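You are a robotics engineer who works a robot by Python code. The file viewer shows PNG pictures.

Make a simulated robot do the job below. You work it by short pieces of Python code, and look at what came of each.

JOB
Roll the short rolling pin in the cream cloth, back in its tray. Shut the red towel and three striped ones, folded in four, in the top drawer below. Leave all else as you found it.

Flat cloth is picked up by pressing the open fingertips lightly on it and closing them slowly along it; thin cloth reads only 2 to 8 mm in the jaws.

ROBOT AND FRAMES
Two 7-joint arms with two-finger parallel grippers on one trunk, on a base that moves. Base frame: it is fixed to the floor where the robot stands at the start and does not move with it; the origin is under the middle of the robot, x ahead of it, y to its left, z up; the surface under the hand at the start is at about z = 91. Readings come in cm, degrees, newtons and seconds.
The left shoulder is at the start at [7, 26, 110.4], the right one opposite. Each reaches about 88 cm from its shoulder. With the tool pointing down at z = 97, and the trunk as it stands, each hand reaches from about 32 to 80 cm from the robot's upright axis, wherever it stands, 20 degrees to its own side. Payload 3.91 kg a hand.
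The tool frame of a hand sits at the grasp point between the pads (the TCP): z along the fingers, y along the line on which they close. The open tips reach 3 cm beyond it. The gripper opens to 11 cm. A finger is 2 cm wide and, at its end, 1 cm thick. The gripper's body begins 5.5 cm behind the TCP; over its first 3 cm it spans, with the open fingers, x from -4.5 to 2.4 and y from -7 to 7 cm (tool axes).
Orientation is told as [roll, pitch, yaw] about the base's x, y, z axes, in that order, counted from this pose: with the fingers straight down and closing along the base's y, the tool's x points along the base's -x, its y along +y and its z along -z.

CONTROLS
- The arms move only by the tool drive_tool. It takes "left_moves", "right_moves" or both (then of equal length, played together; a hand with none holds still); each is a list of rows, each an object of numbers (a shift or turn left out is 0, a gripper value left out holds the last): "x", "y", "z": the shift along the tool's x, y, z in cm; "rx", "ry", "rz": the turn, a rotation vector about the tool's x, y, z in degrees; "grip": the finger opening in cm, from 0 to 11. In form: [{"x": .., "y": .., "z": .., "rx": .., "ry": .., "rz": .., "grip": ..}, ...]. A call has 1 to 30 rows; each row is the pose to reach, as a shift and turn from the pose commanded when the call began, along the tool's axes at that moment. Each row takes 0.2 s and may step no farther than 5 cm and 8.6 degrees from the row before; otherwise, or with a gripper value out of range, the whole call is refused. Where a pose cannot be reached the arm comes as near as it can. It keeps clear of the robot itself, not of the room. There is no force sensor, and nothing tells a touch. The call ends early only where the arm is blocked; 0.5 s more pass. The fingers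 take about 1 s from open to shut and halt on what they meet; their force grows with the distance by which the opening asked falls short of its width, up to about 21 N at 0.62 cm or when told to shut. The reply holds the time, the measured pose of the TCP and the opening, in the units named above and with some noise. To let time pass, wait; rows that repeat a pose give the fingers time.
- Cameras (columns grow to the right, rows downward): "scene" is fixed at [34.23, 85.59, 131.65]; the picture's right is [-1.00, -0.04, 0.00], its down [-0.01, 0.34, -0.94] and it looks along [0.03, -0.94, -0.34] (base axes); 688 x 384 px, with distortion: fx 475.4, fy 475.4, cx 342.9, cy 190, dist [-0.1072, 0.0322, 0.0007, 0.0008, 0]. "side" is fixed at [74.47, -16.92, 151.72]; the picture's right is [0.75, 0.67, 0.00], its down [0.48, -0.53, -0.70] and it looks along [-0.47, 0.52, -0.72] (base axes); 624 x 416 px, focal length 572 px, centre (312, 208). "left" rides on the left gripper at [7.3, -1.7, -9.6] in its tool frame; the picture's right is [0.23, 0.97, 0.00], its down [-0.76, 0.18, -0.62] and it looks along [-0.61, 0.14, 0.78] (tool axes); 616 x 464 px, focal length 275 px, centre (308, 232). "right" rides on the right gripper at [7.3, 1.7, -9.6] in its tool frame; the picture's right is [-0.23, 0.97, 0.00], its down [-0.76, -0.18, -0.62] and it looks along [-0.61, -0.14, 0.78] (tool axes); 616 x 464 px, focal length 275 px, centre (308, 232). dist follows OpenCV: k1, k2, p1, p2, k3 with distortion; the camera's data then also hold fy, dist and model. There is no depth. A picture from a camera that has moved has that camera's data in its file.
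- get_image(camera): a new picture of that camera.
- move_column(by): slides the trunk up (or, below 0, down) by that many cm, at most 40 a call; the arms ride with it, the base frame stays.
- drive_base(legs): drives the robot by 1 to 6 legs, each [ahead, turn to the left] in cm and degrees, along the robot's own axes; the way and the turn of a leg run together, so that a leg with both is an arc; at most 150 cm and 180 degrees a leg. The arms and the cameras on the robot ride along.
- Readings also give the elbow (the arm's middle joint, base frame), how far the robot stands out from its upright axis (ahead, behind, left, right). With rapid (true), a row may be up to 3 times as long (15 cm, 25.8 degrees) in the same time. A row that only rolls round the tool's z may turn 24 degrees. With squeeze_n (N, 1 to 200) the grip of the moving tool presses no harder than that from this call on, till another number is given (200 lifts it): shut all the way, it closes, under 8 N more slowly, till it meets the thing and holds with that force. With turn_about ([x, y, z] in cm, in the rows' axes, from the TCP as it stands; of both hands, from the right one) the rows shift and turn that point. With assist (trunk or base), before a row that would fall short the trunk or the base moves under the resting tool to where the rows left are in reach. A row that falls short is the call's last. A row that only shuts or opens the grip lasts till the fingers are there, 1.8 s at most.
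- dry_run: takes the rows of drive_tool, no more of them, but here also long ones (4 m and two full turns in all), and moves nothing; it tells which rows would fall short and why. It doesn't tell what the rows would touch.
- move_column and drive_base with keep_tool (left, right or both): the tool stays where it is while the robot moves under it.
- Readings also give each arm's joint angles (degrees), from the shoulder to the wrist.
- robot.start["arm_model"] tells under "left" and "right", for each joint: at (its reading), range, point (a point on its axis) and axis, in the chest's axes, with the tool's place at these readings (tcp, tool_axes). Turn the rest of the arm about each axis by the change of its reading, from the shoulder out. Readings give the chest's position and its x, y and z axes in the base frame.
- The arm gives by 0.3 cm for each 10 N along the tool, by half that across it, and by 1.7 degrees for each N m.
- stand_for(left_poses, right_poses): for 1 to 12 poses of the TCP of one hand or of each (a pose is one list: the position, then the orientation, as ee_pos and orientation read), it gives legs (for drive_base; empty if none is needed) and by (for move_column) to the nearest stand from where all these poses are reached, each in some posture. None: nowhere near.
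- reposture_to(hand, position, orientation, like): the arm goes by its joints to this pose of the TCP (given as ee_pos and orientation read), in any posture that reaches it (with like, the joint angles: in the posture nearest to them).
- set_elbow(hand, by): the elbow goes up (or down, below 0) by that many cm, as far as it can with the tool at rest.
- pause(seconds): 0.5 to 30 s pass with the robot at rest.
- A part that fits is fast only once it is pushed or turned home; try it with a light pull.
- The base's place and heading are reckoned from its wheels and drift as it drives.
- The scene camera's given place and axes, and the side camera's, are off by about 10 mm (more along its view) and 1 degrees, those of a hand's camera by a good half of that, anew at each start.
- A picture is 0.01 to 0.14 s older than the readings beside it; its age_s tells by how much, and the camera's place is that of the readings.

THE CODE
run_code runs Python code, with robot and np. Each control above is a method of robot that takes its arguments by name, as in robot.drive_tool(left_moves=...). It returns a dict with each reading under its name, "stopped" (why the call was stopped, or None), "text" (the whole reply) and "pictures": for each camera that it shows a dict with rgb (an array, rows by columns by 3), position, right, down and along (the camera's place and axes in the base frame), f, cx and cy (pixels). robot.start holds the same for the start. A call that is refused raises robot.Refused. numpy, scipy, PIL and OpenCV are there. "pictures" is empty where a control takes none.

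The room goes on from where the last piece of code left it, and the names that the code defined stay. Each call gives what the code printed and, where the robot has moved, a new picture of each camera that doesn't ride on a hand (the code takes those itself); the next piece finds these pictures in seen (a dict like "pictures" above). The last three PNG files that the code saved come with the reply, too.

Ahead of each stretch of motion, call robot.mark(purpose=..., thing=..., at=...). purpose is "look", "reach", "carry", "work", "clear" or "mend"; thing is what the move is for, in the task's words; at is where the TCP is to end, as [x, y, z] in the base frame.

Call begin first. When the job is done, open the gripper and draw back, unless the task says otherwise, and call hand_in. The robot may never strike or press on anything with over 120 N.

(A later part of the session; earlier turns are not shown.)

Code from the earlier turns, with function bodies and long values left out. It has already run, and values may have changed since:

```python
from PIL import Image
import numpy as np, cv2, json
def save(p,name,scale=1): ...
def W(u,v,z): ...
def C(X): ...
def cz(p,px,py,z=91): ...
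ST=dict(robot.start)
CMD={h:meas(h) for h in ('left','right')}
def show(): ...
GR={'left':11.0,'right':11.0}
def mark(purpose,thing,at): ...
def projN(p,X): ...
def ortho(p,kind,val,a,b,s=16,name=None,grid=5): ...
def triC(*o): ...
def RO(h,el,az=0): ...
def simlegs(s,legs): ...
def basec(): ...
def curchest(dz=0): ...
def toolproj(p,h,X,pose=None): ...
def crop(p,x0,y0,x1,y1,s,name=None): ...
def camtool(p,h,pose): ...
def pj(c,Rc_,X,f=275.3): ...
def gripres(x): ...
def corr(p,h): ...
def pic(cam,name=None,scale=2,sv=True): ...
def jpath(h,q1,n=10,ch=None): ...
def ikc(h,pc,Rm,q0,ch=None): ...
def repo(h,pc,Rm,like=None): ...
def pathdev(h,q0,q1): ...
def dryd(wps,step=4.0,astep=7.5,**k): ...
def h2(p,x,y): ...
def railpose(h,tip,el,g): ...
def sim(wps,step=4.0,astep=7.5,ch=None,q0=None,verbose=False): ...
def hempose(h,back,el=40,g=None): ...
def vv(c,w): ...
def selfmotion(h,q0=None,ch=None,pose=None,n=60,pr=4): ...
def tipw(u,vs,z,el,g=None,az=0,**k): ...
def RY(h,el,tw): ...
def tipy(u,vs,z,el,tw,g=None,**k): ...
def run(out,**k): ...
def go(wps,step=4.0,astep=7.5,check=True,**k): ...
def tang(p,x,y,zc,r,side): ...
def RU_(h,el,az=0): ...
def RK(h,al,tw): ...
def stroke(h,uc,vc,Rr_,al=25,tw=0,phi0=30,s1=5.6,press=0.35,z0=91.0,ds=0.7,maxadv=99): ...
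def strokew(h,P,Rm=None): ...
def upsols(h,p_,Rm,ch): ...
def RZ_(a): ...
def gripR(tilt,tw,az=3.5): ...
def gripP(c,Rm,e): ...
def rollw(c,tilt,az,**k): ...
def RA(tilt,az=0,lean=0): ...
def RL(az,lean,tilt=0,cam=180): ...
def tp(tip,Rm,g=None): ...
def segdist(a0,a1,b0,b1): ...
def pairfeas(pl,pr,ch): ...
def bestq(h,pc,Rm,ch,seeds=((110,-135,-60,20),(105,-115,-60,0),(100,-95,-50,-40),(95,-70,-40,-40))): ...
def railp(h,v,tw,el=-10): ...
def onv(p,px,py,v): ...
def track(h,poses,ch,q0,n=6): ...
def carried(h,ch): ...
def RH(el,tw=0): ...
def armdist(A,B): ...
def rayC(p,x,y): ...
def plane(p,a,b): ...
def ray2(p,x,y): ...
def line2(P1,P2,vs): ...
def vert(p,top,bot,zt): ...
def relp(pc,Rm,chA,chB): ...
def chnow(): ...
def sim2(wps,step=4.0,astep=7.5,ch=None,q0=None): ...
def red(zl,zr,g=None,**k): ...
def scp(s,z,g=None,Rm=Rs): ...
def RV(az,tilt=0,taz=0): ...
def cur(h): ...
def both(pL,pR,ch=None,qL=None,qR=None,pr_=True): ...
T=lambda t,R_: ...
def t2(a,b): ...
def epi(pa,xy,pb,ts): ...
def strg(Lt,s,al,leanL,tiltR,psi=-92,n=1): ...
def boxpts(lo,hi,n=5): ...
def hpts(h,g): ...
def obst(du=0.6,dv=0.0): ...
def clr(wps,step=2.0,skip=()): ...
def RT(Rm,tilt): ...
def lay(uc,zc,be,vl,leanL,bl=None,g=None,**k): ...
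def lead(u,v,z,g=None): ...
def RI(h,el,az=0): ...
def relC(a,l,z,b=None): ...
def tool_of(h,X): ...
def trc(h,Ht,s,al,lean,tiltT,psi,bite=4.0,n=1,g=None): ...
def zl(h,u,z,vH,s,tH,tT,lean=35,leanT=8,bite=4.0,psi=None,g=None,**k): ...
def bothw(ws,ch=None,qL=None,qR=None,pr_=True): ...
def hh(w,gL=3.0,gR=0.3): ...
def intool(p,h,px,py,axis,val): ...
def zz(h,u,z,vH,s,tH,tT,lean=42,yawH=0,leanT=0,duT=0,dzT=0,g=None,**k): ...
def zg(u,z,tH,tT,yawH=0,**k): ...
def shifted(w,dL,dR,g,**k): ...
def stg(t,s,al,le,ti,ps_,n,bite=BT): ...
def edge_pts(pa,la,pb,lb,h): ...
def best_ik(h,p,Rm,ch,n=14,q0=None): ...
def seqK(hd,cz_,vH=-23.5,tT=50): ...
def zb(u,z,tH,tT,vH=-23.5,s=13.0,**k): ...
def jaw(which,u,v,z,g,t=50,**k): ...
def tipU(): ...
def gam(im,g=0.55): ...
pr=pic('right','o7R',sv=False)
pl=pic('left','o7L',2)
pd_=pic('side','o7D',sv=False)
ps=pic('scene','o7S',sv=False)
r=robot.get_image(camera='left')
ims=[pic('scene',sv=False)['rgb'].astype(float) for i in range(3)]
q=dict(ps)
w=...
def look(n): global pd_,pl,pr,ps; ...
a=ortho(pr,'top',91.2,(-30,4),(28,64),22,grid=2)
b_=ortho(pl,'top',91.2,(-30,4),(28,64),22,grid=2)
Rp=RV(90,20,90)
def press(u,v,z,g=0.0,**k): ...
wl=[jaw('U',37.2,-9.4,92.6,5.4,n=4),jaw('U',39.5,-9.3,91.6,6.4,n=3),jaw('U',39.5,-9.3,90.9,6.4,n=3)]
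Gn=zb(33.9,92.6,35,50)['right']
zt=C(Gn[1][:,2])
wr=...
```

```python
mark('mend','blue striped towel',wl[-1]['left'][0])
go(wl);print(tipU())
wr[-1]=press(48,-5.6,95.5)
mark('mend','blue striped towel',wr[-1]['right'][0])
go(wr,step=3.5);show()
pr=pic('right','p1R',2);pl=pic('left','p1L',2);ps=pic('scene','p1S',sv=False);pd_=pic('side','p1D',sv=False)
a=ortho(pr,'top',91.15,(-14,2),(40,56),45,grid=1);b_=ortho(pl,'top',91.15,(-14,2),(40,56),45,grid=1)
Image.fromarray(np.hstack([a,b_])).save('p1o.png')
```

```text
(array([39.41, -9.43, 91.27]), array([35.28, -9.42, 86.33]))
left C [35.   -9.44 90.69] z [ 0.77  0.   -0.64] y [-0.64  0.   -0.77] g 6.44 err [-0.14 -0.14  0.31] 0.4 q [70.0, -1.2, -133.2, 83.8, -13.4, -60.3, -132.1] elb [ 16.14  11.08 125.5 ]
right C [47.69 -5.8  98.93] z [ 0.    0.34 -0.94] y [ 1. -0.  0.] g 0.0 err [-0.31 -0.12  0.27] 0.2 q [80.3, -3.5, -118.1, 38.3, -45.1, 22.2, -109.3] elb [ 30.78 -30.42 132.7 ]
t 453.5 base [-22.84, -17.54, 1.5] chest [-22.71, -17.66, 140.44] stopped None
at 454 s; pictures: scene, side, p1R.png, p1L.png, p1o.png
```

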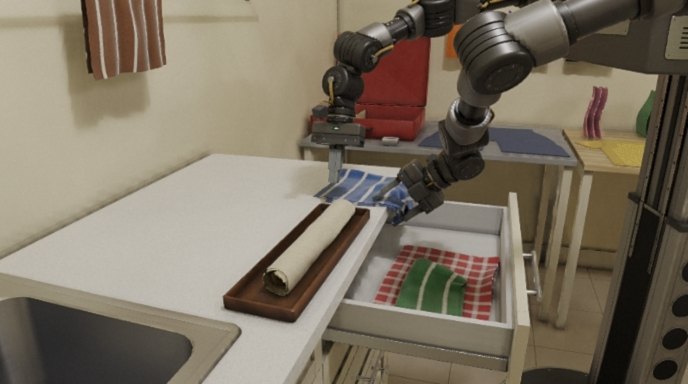

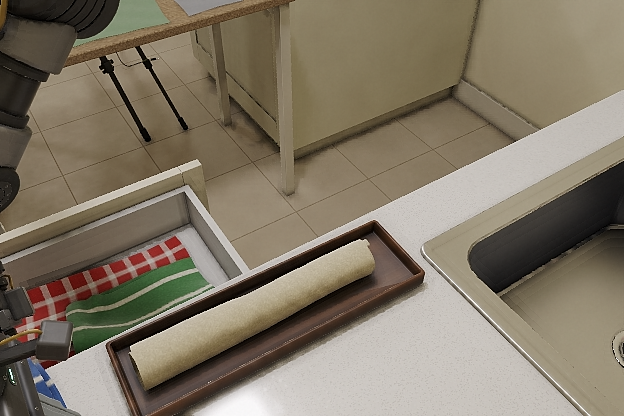

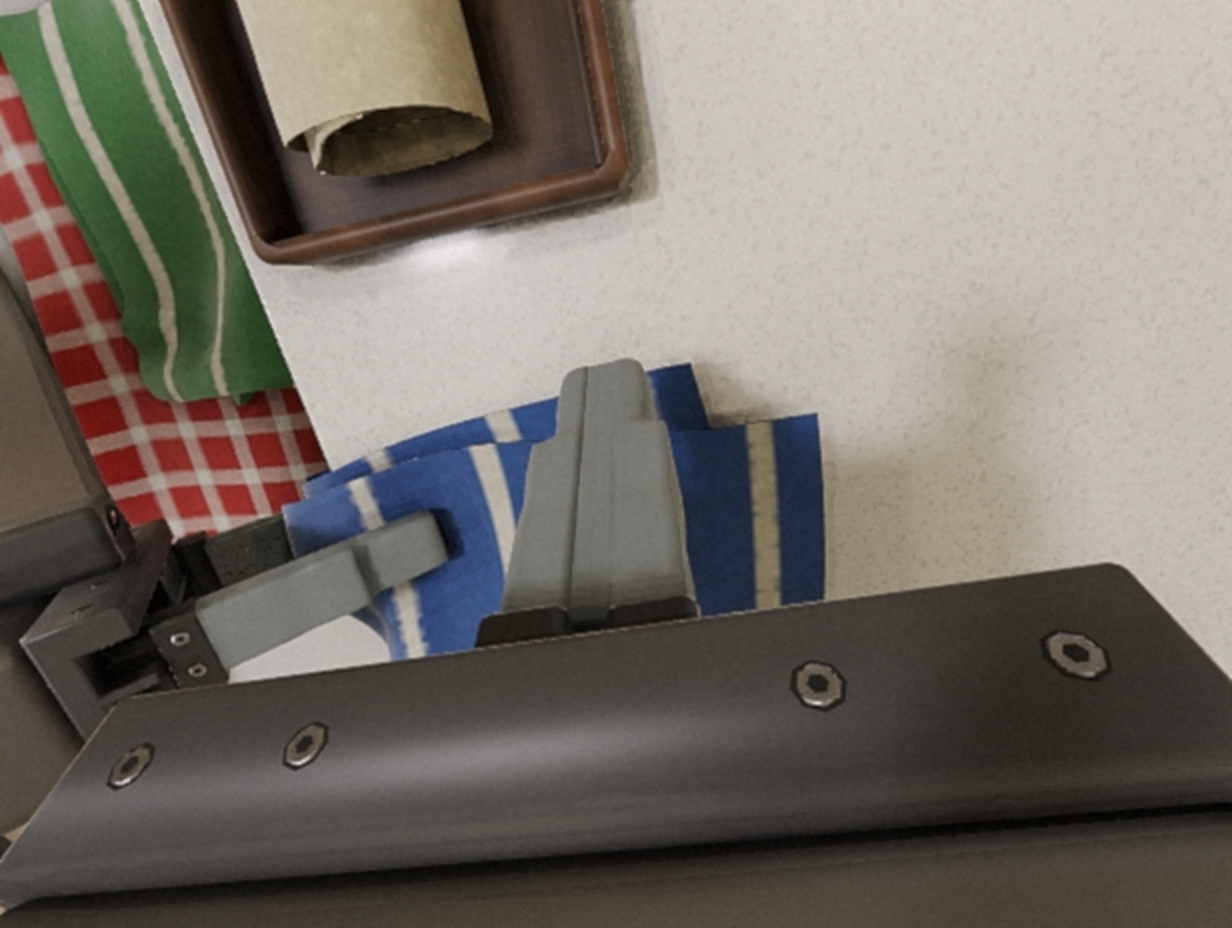

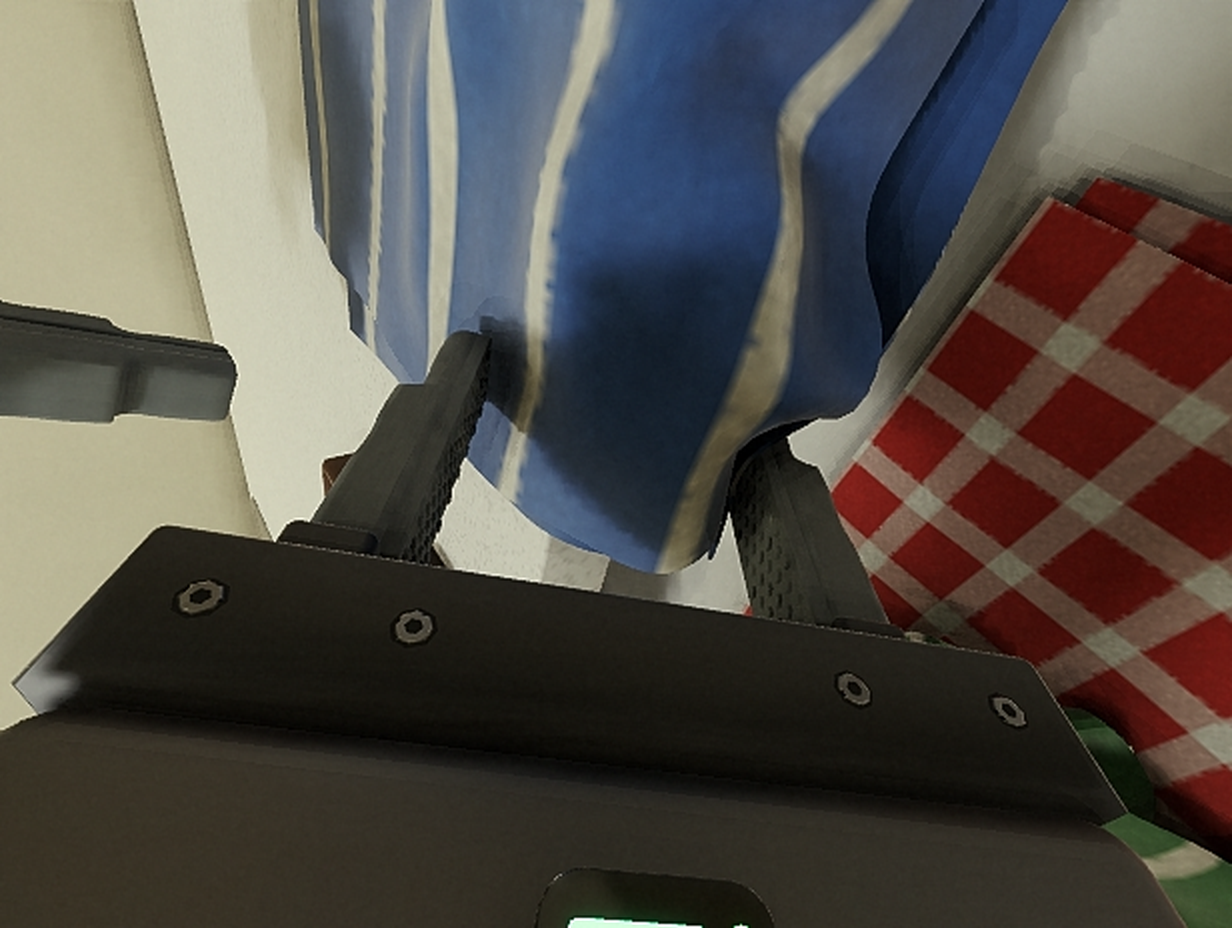

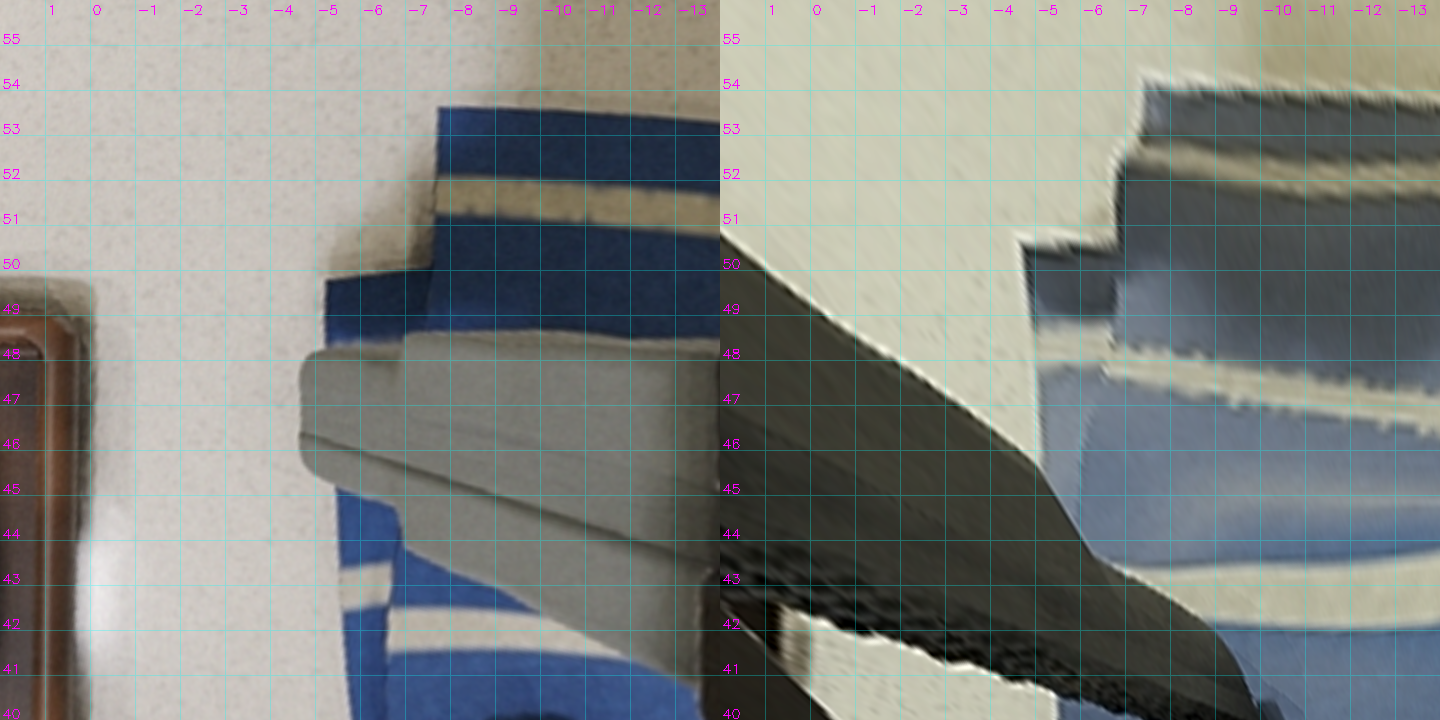

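```python
w=[press(48.6,-5.85,91.6,step=2),press(48.6,-5.85,90.68,n=4)]
mark('mend','blue striped towel',w[-1]['right'][0])
go(w);P,Rm=cur('right');print('right edge',(P+C(Rm@np.array([-1,0,3]))).round(2));show()
w=[jaw('U',36.45,-9.3,90.9,6.4,n=10)]
mark('mend','blue striped towel',w[-1]['left'][0])
go(w);show();print(tipU())
look('p2');save(pr,'p2R.png',2)
```

```text
right edge [48.34 -5.83 91.19]
left C [34.96 -9.43 90.7 ] z [ 0.77  0.   -0.64] y [-0.64  0.   -0.77] g 6.44 err [-0.19 -0.13  0.32] 0.3 q [69.9, -1.2, -133.3, 83.5, -13.3, -60.1, -132.1] elb [ 16.14  11.08 125.6 ]
right C [48.32 -5.93 94.35] z [ 0.    0.35 -0.94] y [ 1. -0.  0.] g 0.0 err [-0.28  0.01  0.51] 0.3 q [73.4, -10.6, -131.1, 20.7, -36.3, 34.5, -106.8] elb [ 27.55 -26.95 128.1 ]
t 455.1 base [-22.84, -17.54, 1.5] chest [-22.81, -17.6, 140.54] stopped None
left C [31.93 -9.44 90.67] z [ 0.77  0.   -0.64] y [-0.64  0.   -0.77] g 6.47 err [-0.16 -0.14  0.29] 0.3 q [69.7, -0.3, -134.6, 89.2, -12.9, -65.3, -131.0] elb [ 15.88  11.63 125.4 ]
right C [48.32 -5.93 94.34] z [ 0.    0.35 -0.94] y [1. 0. 0.] g 0.0 err [-0.28  0.01  0.5 ] 0.3 q [73.4, -10.6, -131.0, 20.7, -36.3, 34.5, -106.8] elb [ 27.55 -26.95 128.1 ]
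t 457.4 base [-22.84, -17.54, 1.5] chest [-22.79, -17.6, 140.53] stopped None
(array([36.31, -9.43, 91.24]), array([32.17, -9.43, 86.26]))
at 458 s; pictures: scene, side, p2c.png, p2e.png, p2R.png
```

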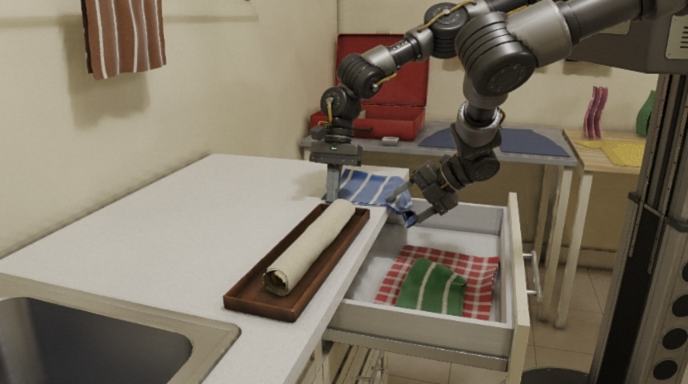

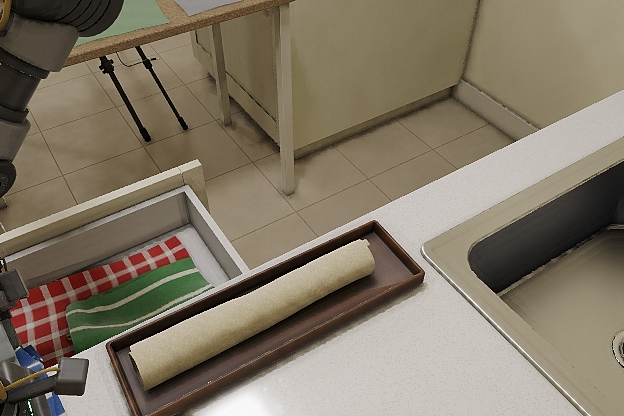

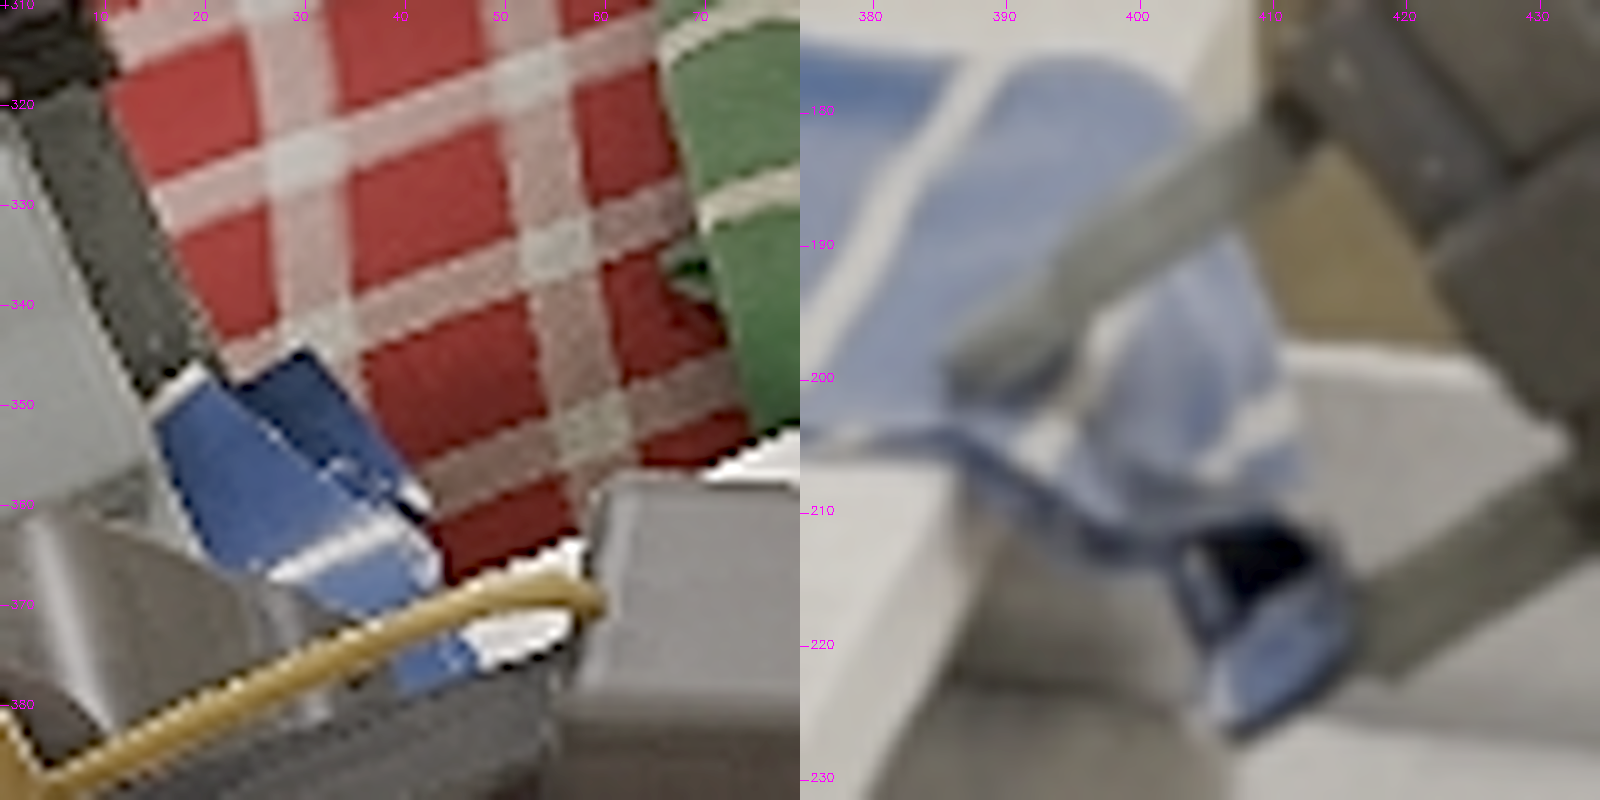

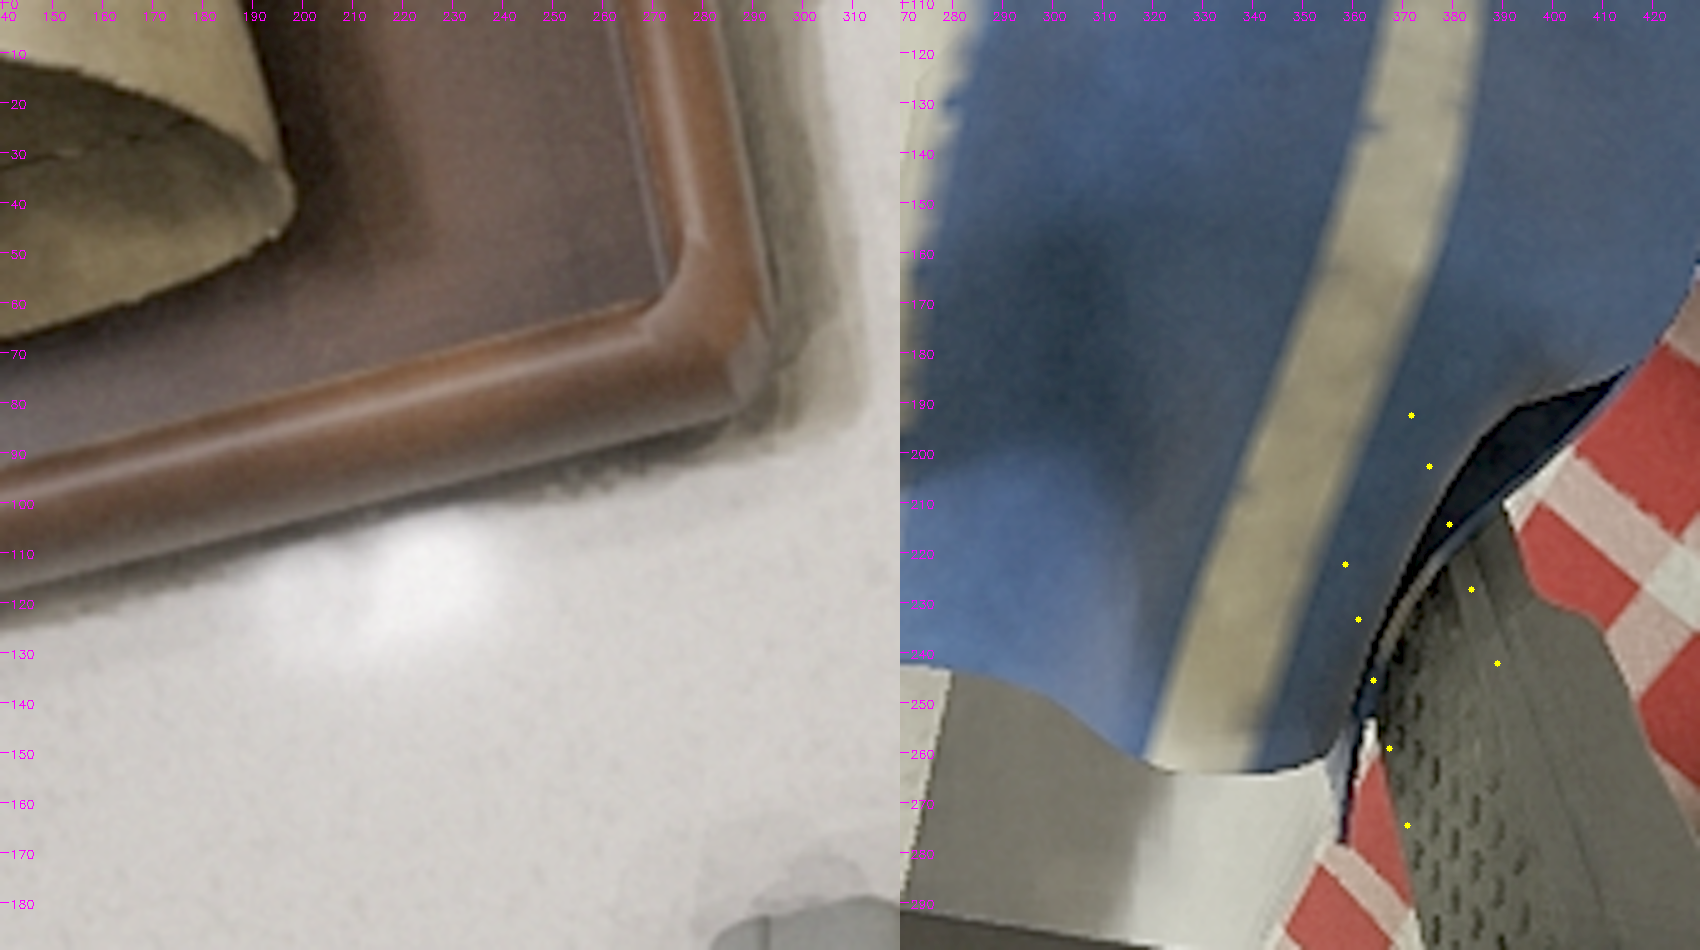

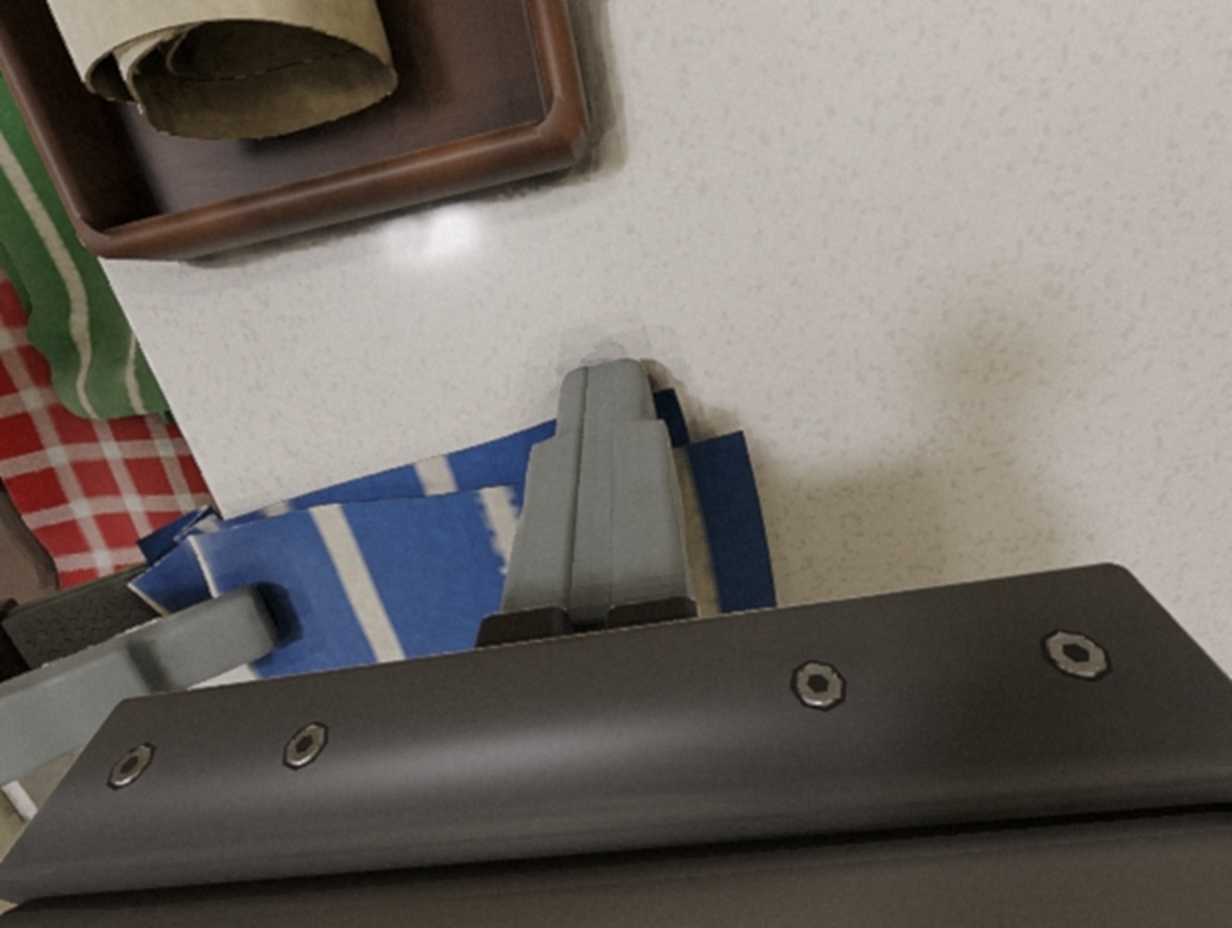

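```python
print('C',cz(pr,674/2,390/2,91.15).round(1),'D',cz(pr,743/2,431/2,91.2).round(1),'back s3',cz(pr,324/2,506/2,91.3).round(1),'front s4',cz(pr,429/2,461/2,91.15).round(1),'back s4',cz(pr,494/2,487/2,91.3).round(1))
w=[press(50.2,-5.75,90.68,n=6)]
print(dryd(w))
mark('mend','blue striped towel',w[-1]['right'][0])
go(w);show()
look('p3');save(pr,'p3R.png',2)
```

```text
C [49.8 -5.3 91.2] D [51.3 -6.7 91.2] back s3 [39.5 -6.6 91.3] front s4 [42.9 -5.9 91.2] back s4 [44.5 -6.9 91.3]
(6, 'every row is in reach')
left C [31.96 -9.4  90.68] z [ 0.77  0.   -0.64] y [-0.64 -0.   -0.77] g 6.47 err [-0.13 -0.1   0.3 ] 0.4 q [69.7, -0.3, -134.6, 89.2, -13.0, -65.3, -131.0] elb [ 15.85  11.73 125.4 ]
right C [49.69 -5.87 94.35] z [ 0.    0.34 -0.94] y [ 1. -0.  0.] g 0.0 err [-0.51 -0.04  0.51] 0.1 q [71.7, -12.9, -147.9, 14.4, -21.8, 45.5, -90.8] elb [ 26.47 -26.42 126.6 ]
t 459.1 base [-22.84, -17.54, 1.5] chest [-22.72, -17.61, 140.54] stopped None
at 459 s; pictures: scene, side, p3c.png, p3e.png, p3R.png
```

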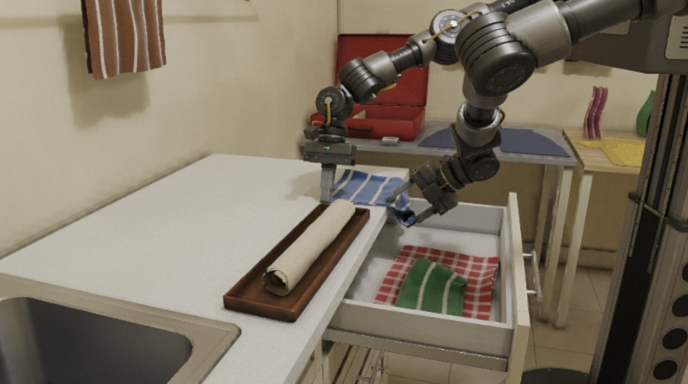

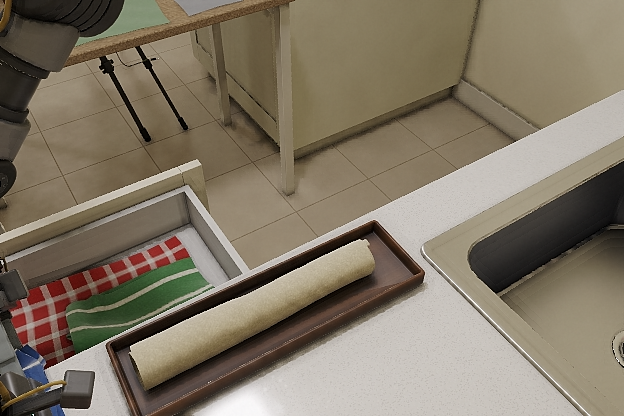

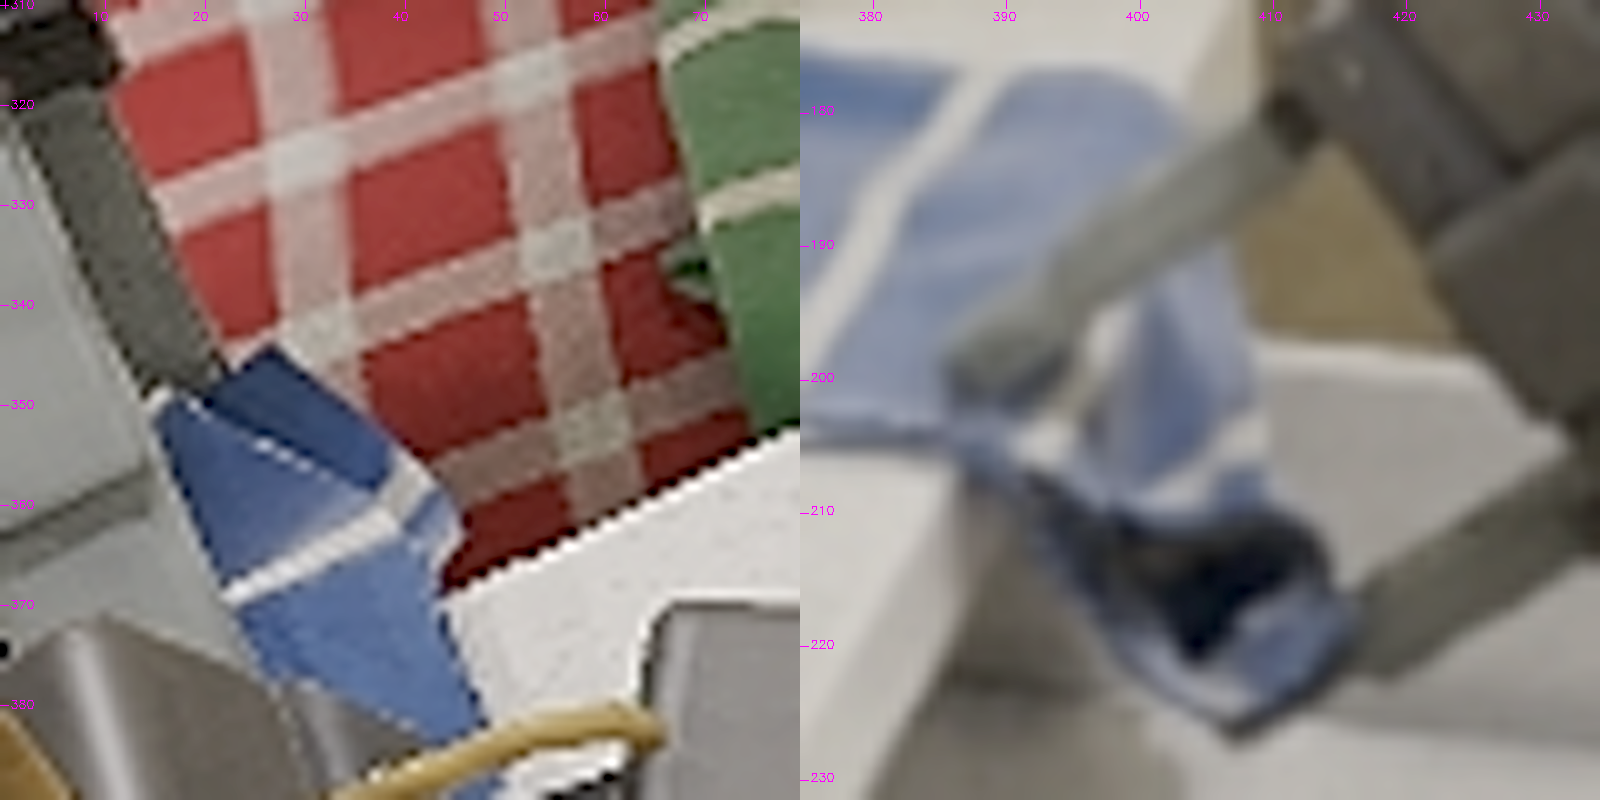

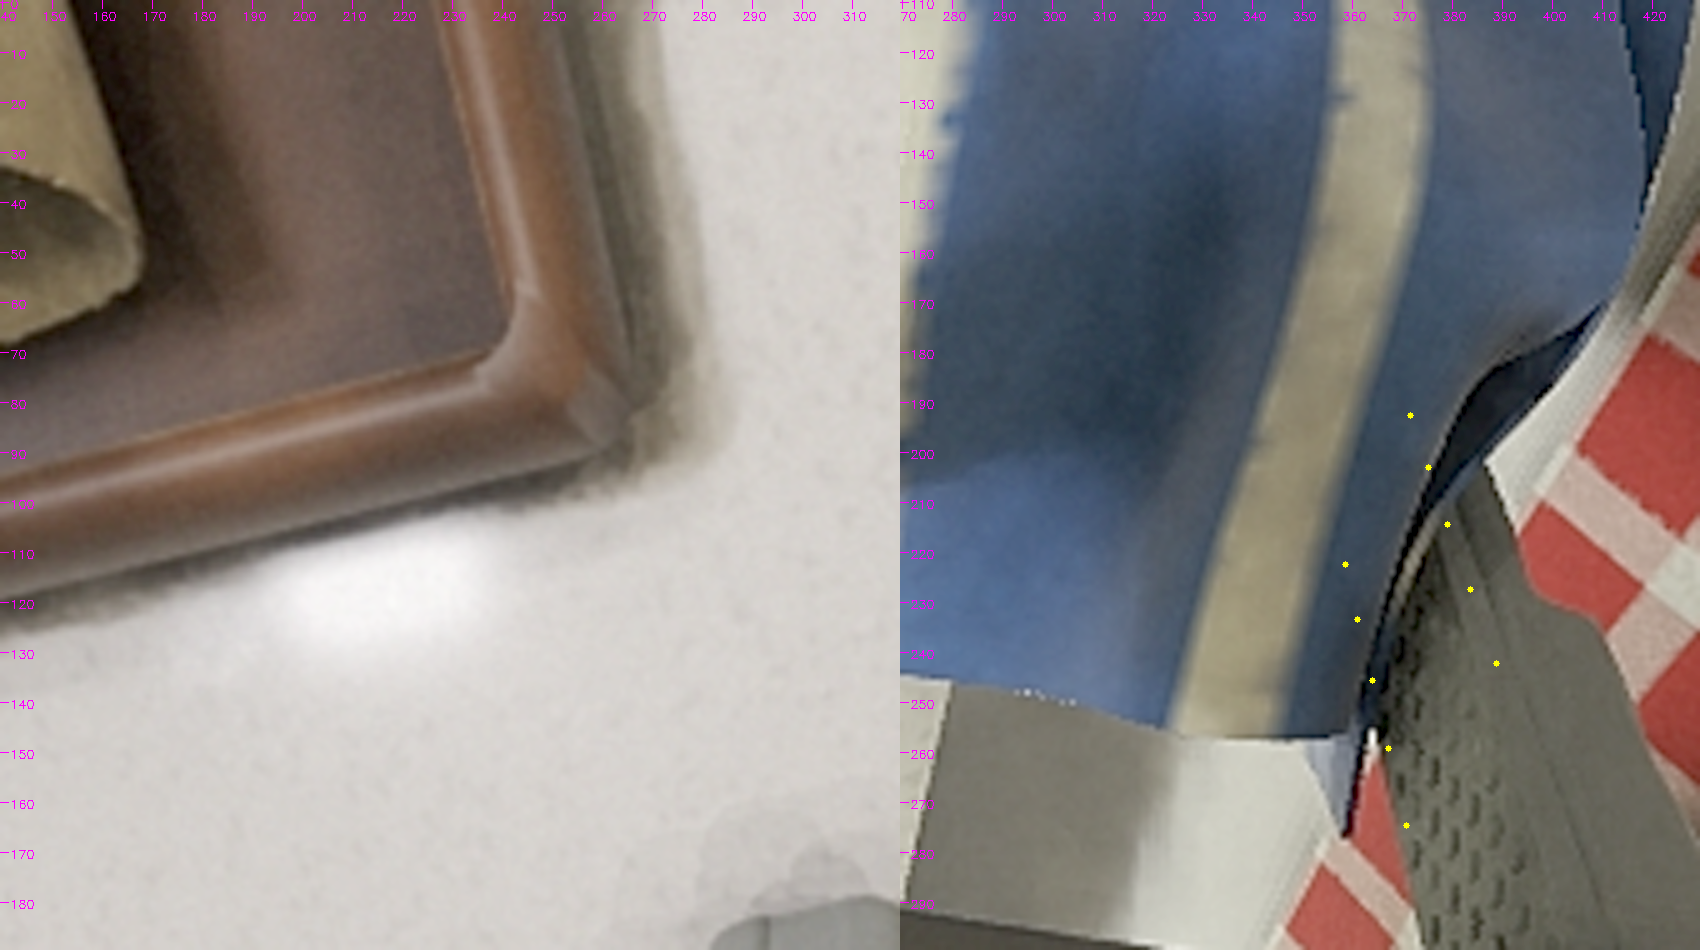

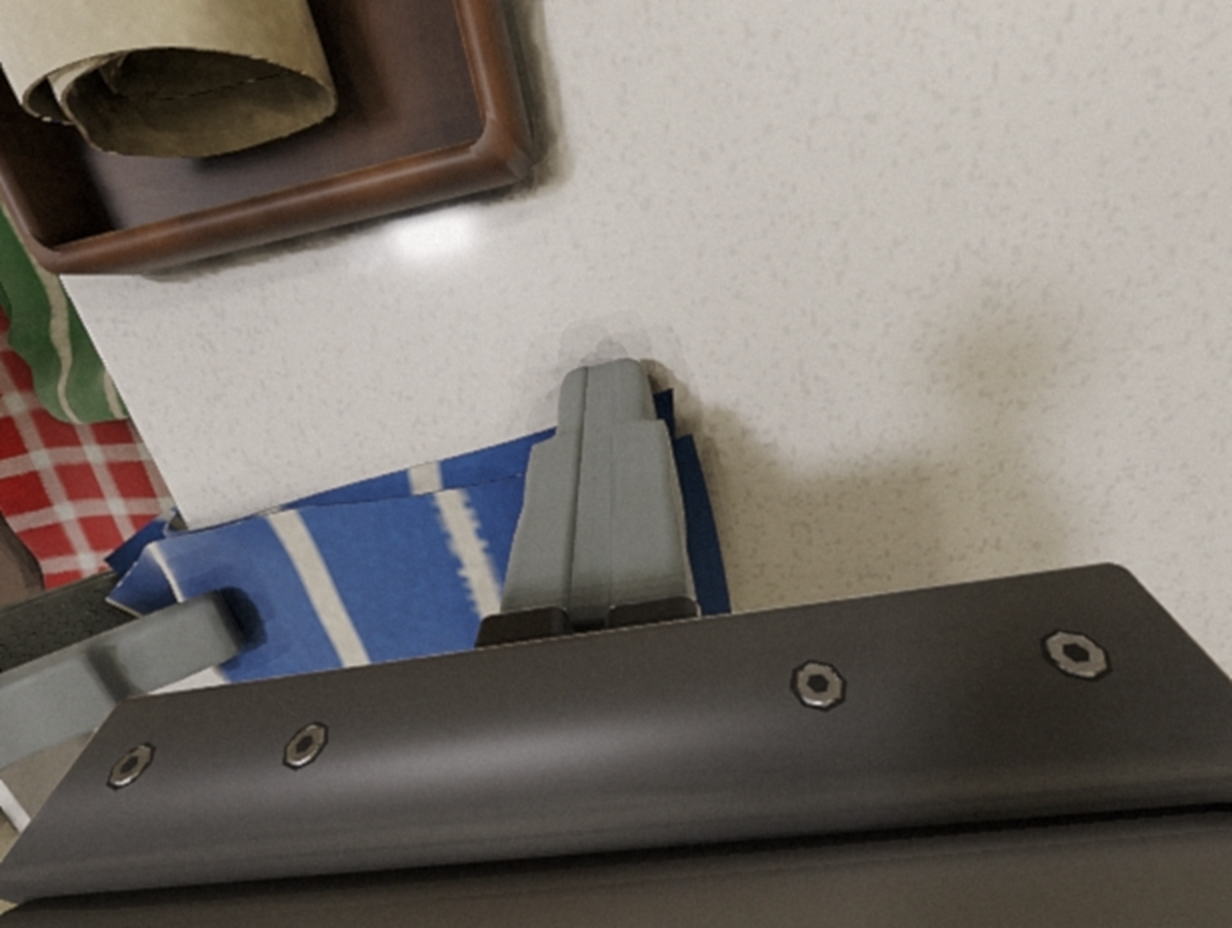

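```python
w=[jaw('L',32.2,-9.3,86.3,6.9,n=2),jaw('L',31.1,-9.3,87.9,5.6,n=4),jaw('L',30.25,-9.3,89.7,3.4,n=4),jaw('L',30.15,-9.3,90.6,0.0,n=5),{'left':(None,None,None),'n':1}]
sim2(w)
mark('mend','blue striped towel',w[-2]['left'][0])
go(w);show();print(tipU())
look('p4');save(pl,'p4L.png',2)
```

```text
left n 16 err 0.0 margin 12 minz elb 125 w5 109 end [  70    3 -133   99  -16  -73 -130] elb [ 15.  13. 126.]
right n 16 err 0.0 margin -1 minz elb 127 w5 117 end [  72  -13 -148   14  -22   46  -91] elb [ 26. -26. 127.]
arm dist [18, 18, 19, 19, 19, 20, 20, 20, 21, 21, 21, 21, 22, 22, 22, 22]
left C [27.71 -9.39 92.73] z [ 0.77  0.   -0.64] y [-0.64  0.   -0.77] g 0.0 err [-0.14 -0.09  0.2 ] 0.4 q [70.0, 2.3, -133.1, 99.8, -16.1, -73.9, -129.4] elb [ 15.62  13.33 125.6 ]
right C [49.74 -5.85 94.35] z [ 0.    0.34 -0.94] y [ 1. -0.  0.] g 0.0 err [-0.46 -0.02  0.51] 0.2 q [71.7, -12.9, -147.6, 14.5, -22.0, 45.1, -91.1] elb [ 26.56 -26.39 126.6 ]
t 462.3 base [-22.84, -17.54, 1.5] chest [-22.72, -17.6, 140.53] stopped None
(array([30.02, -9.39, 90.82]), array([30.02, -9.39, 90.82]))
at 465 s; pictures: scene, side, p4c.png, p4e.png, p4L.png
```

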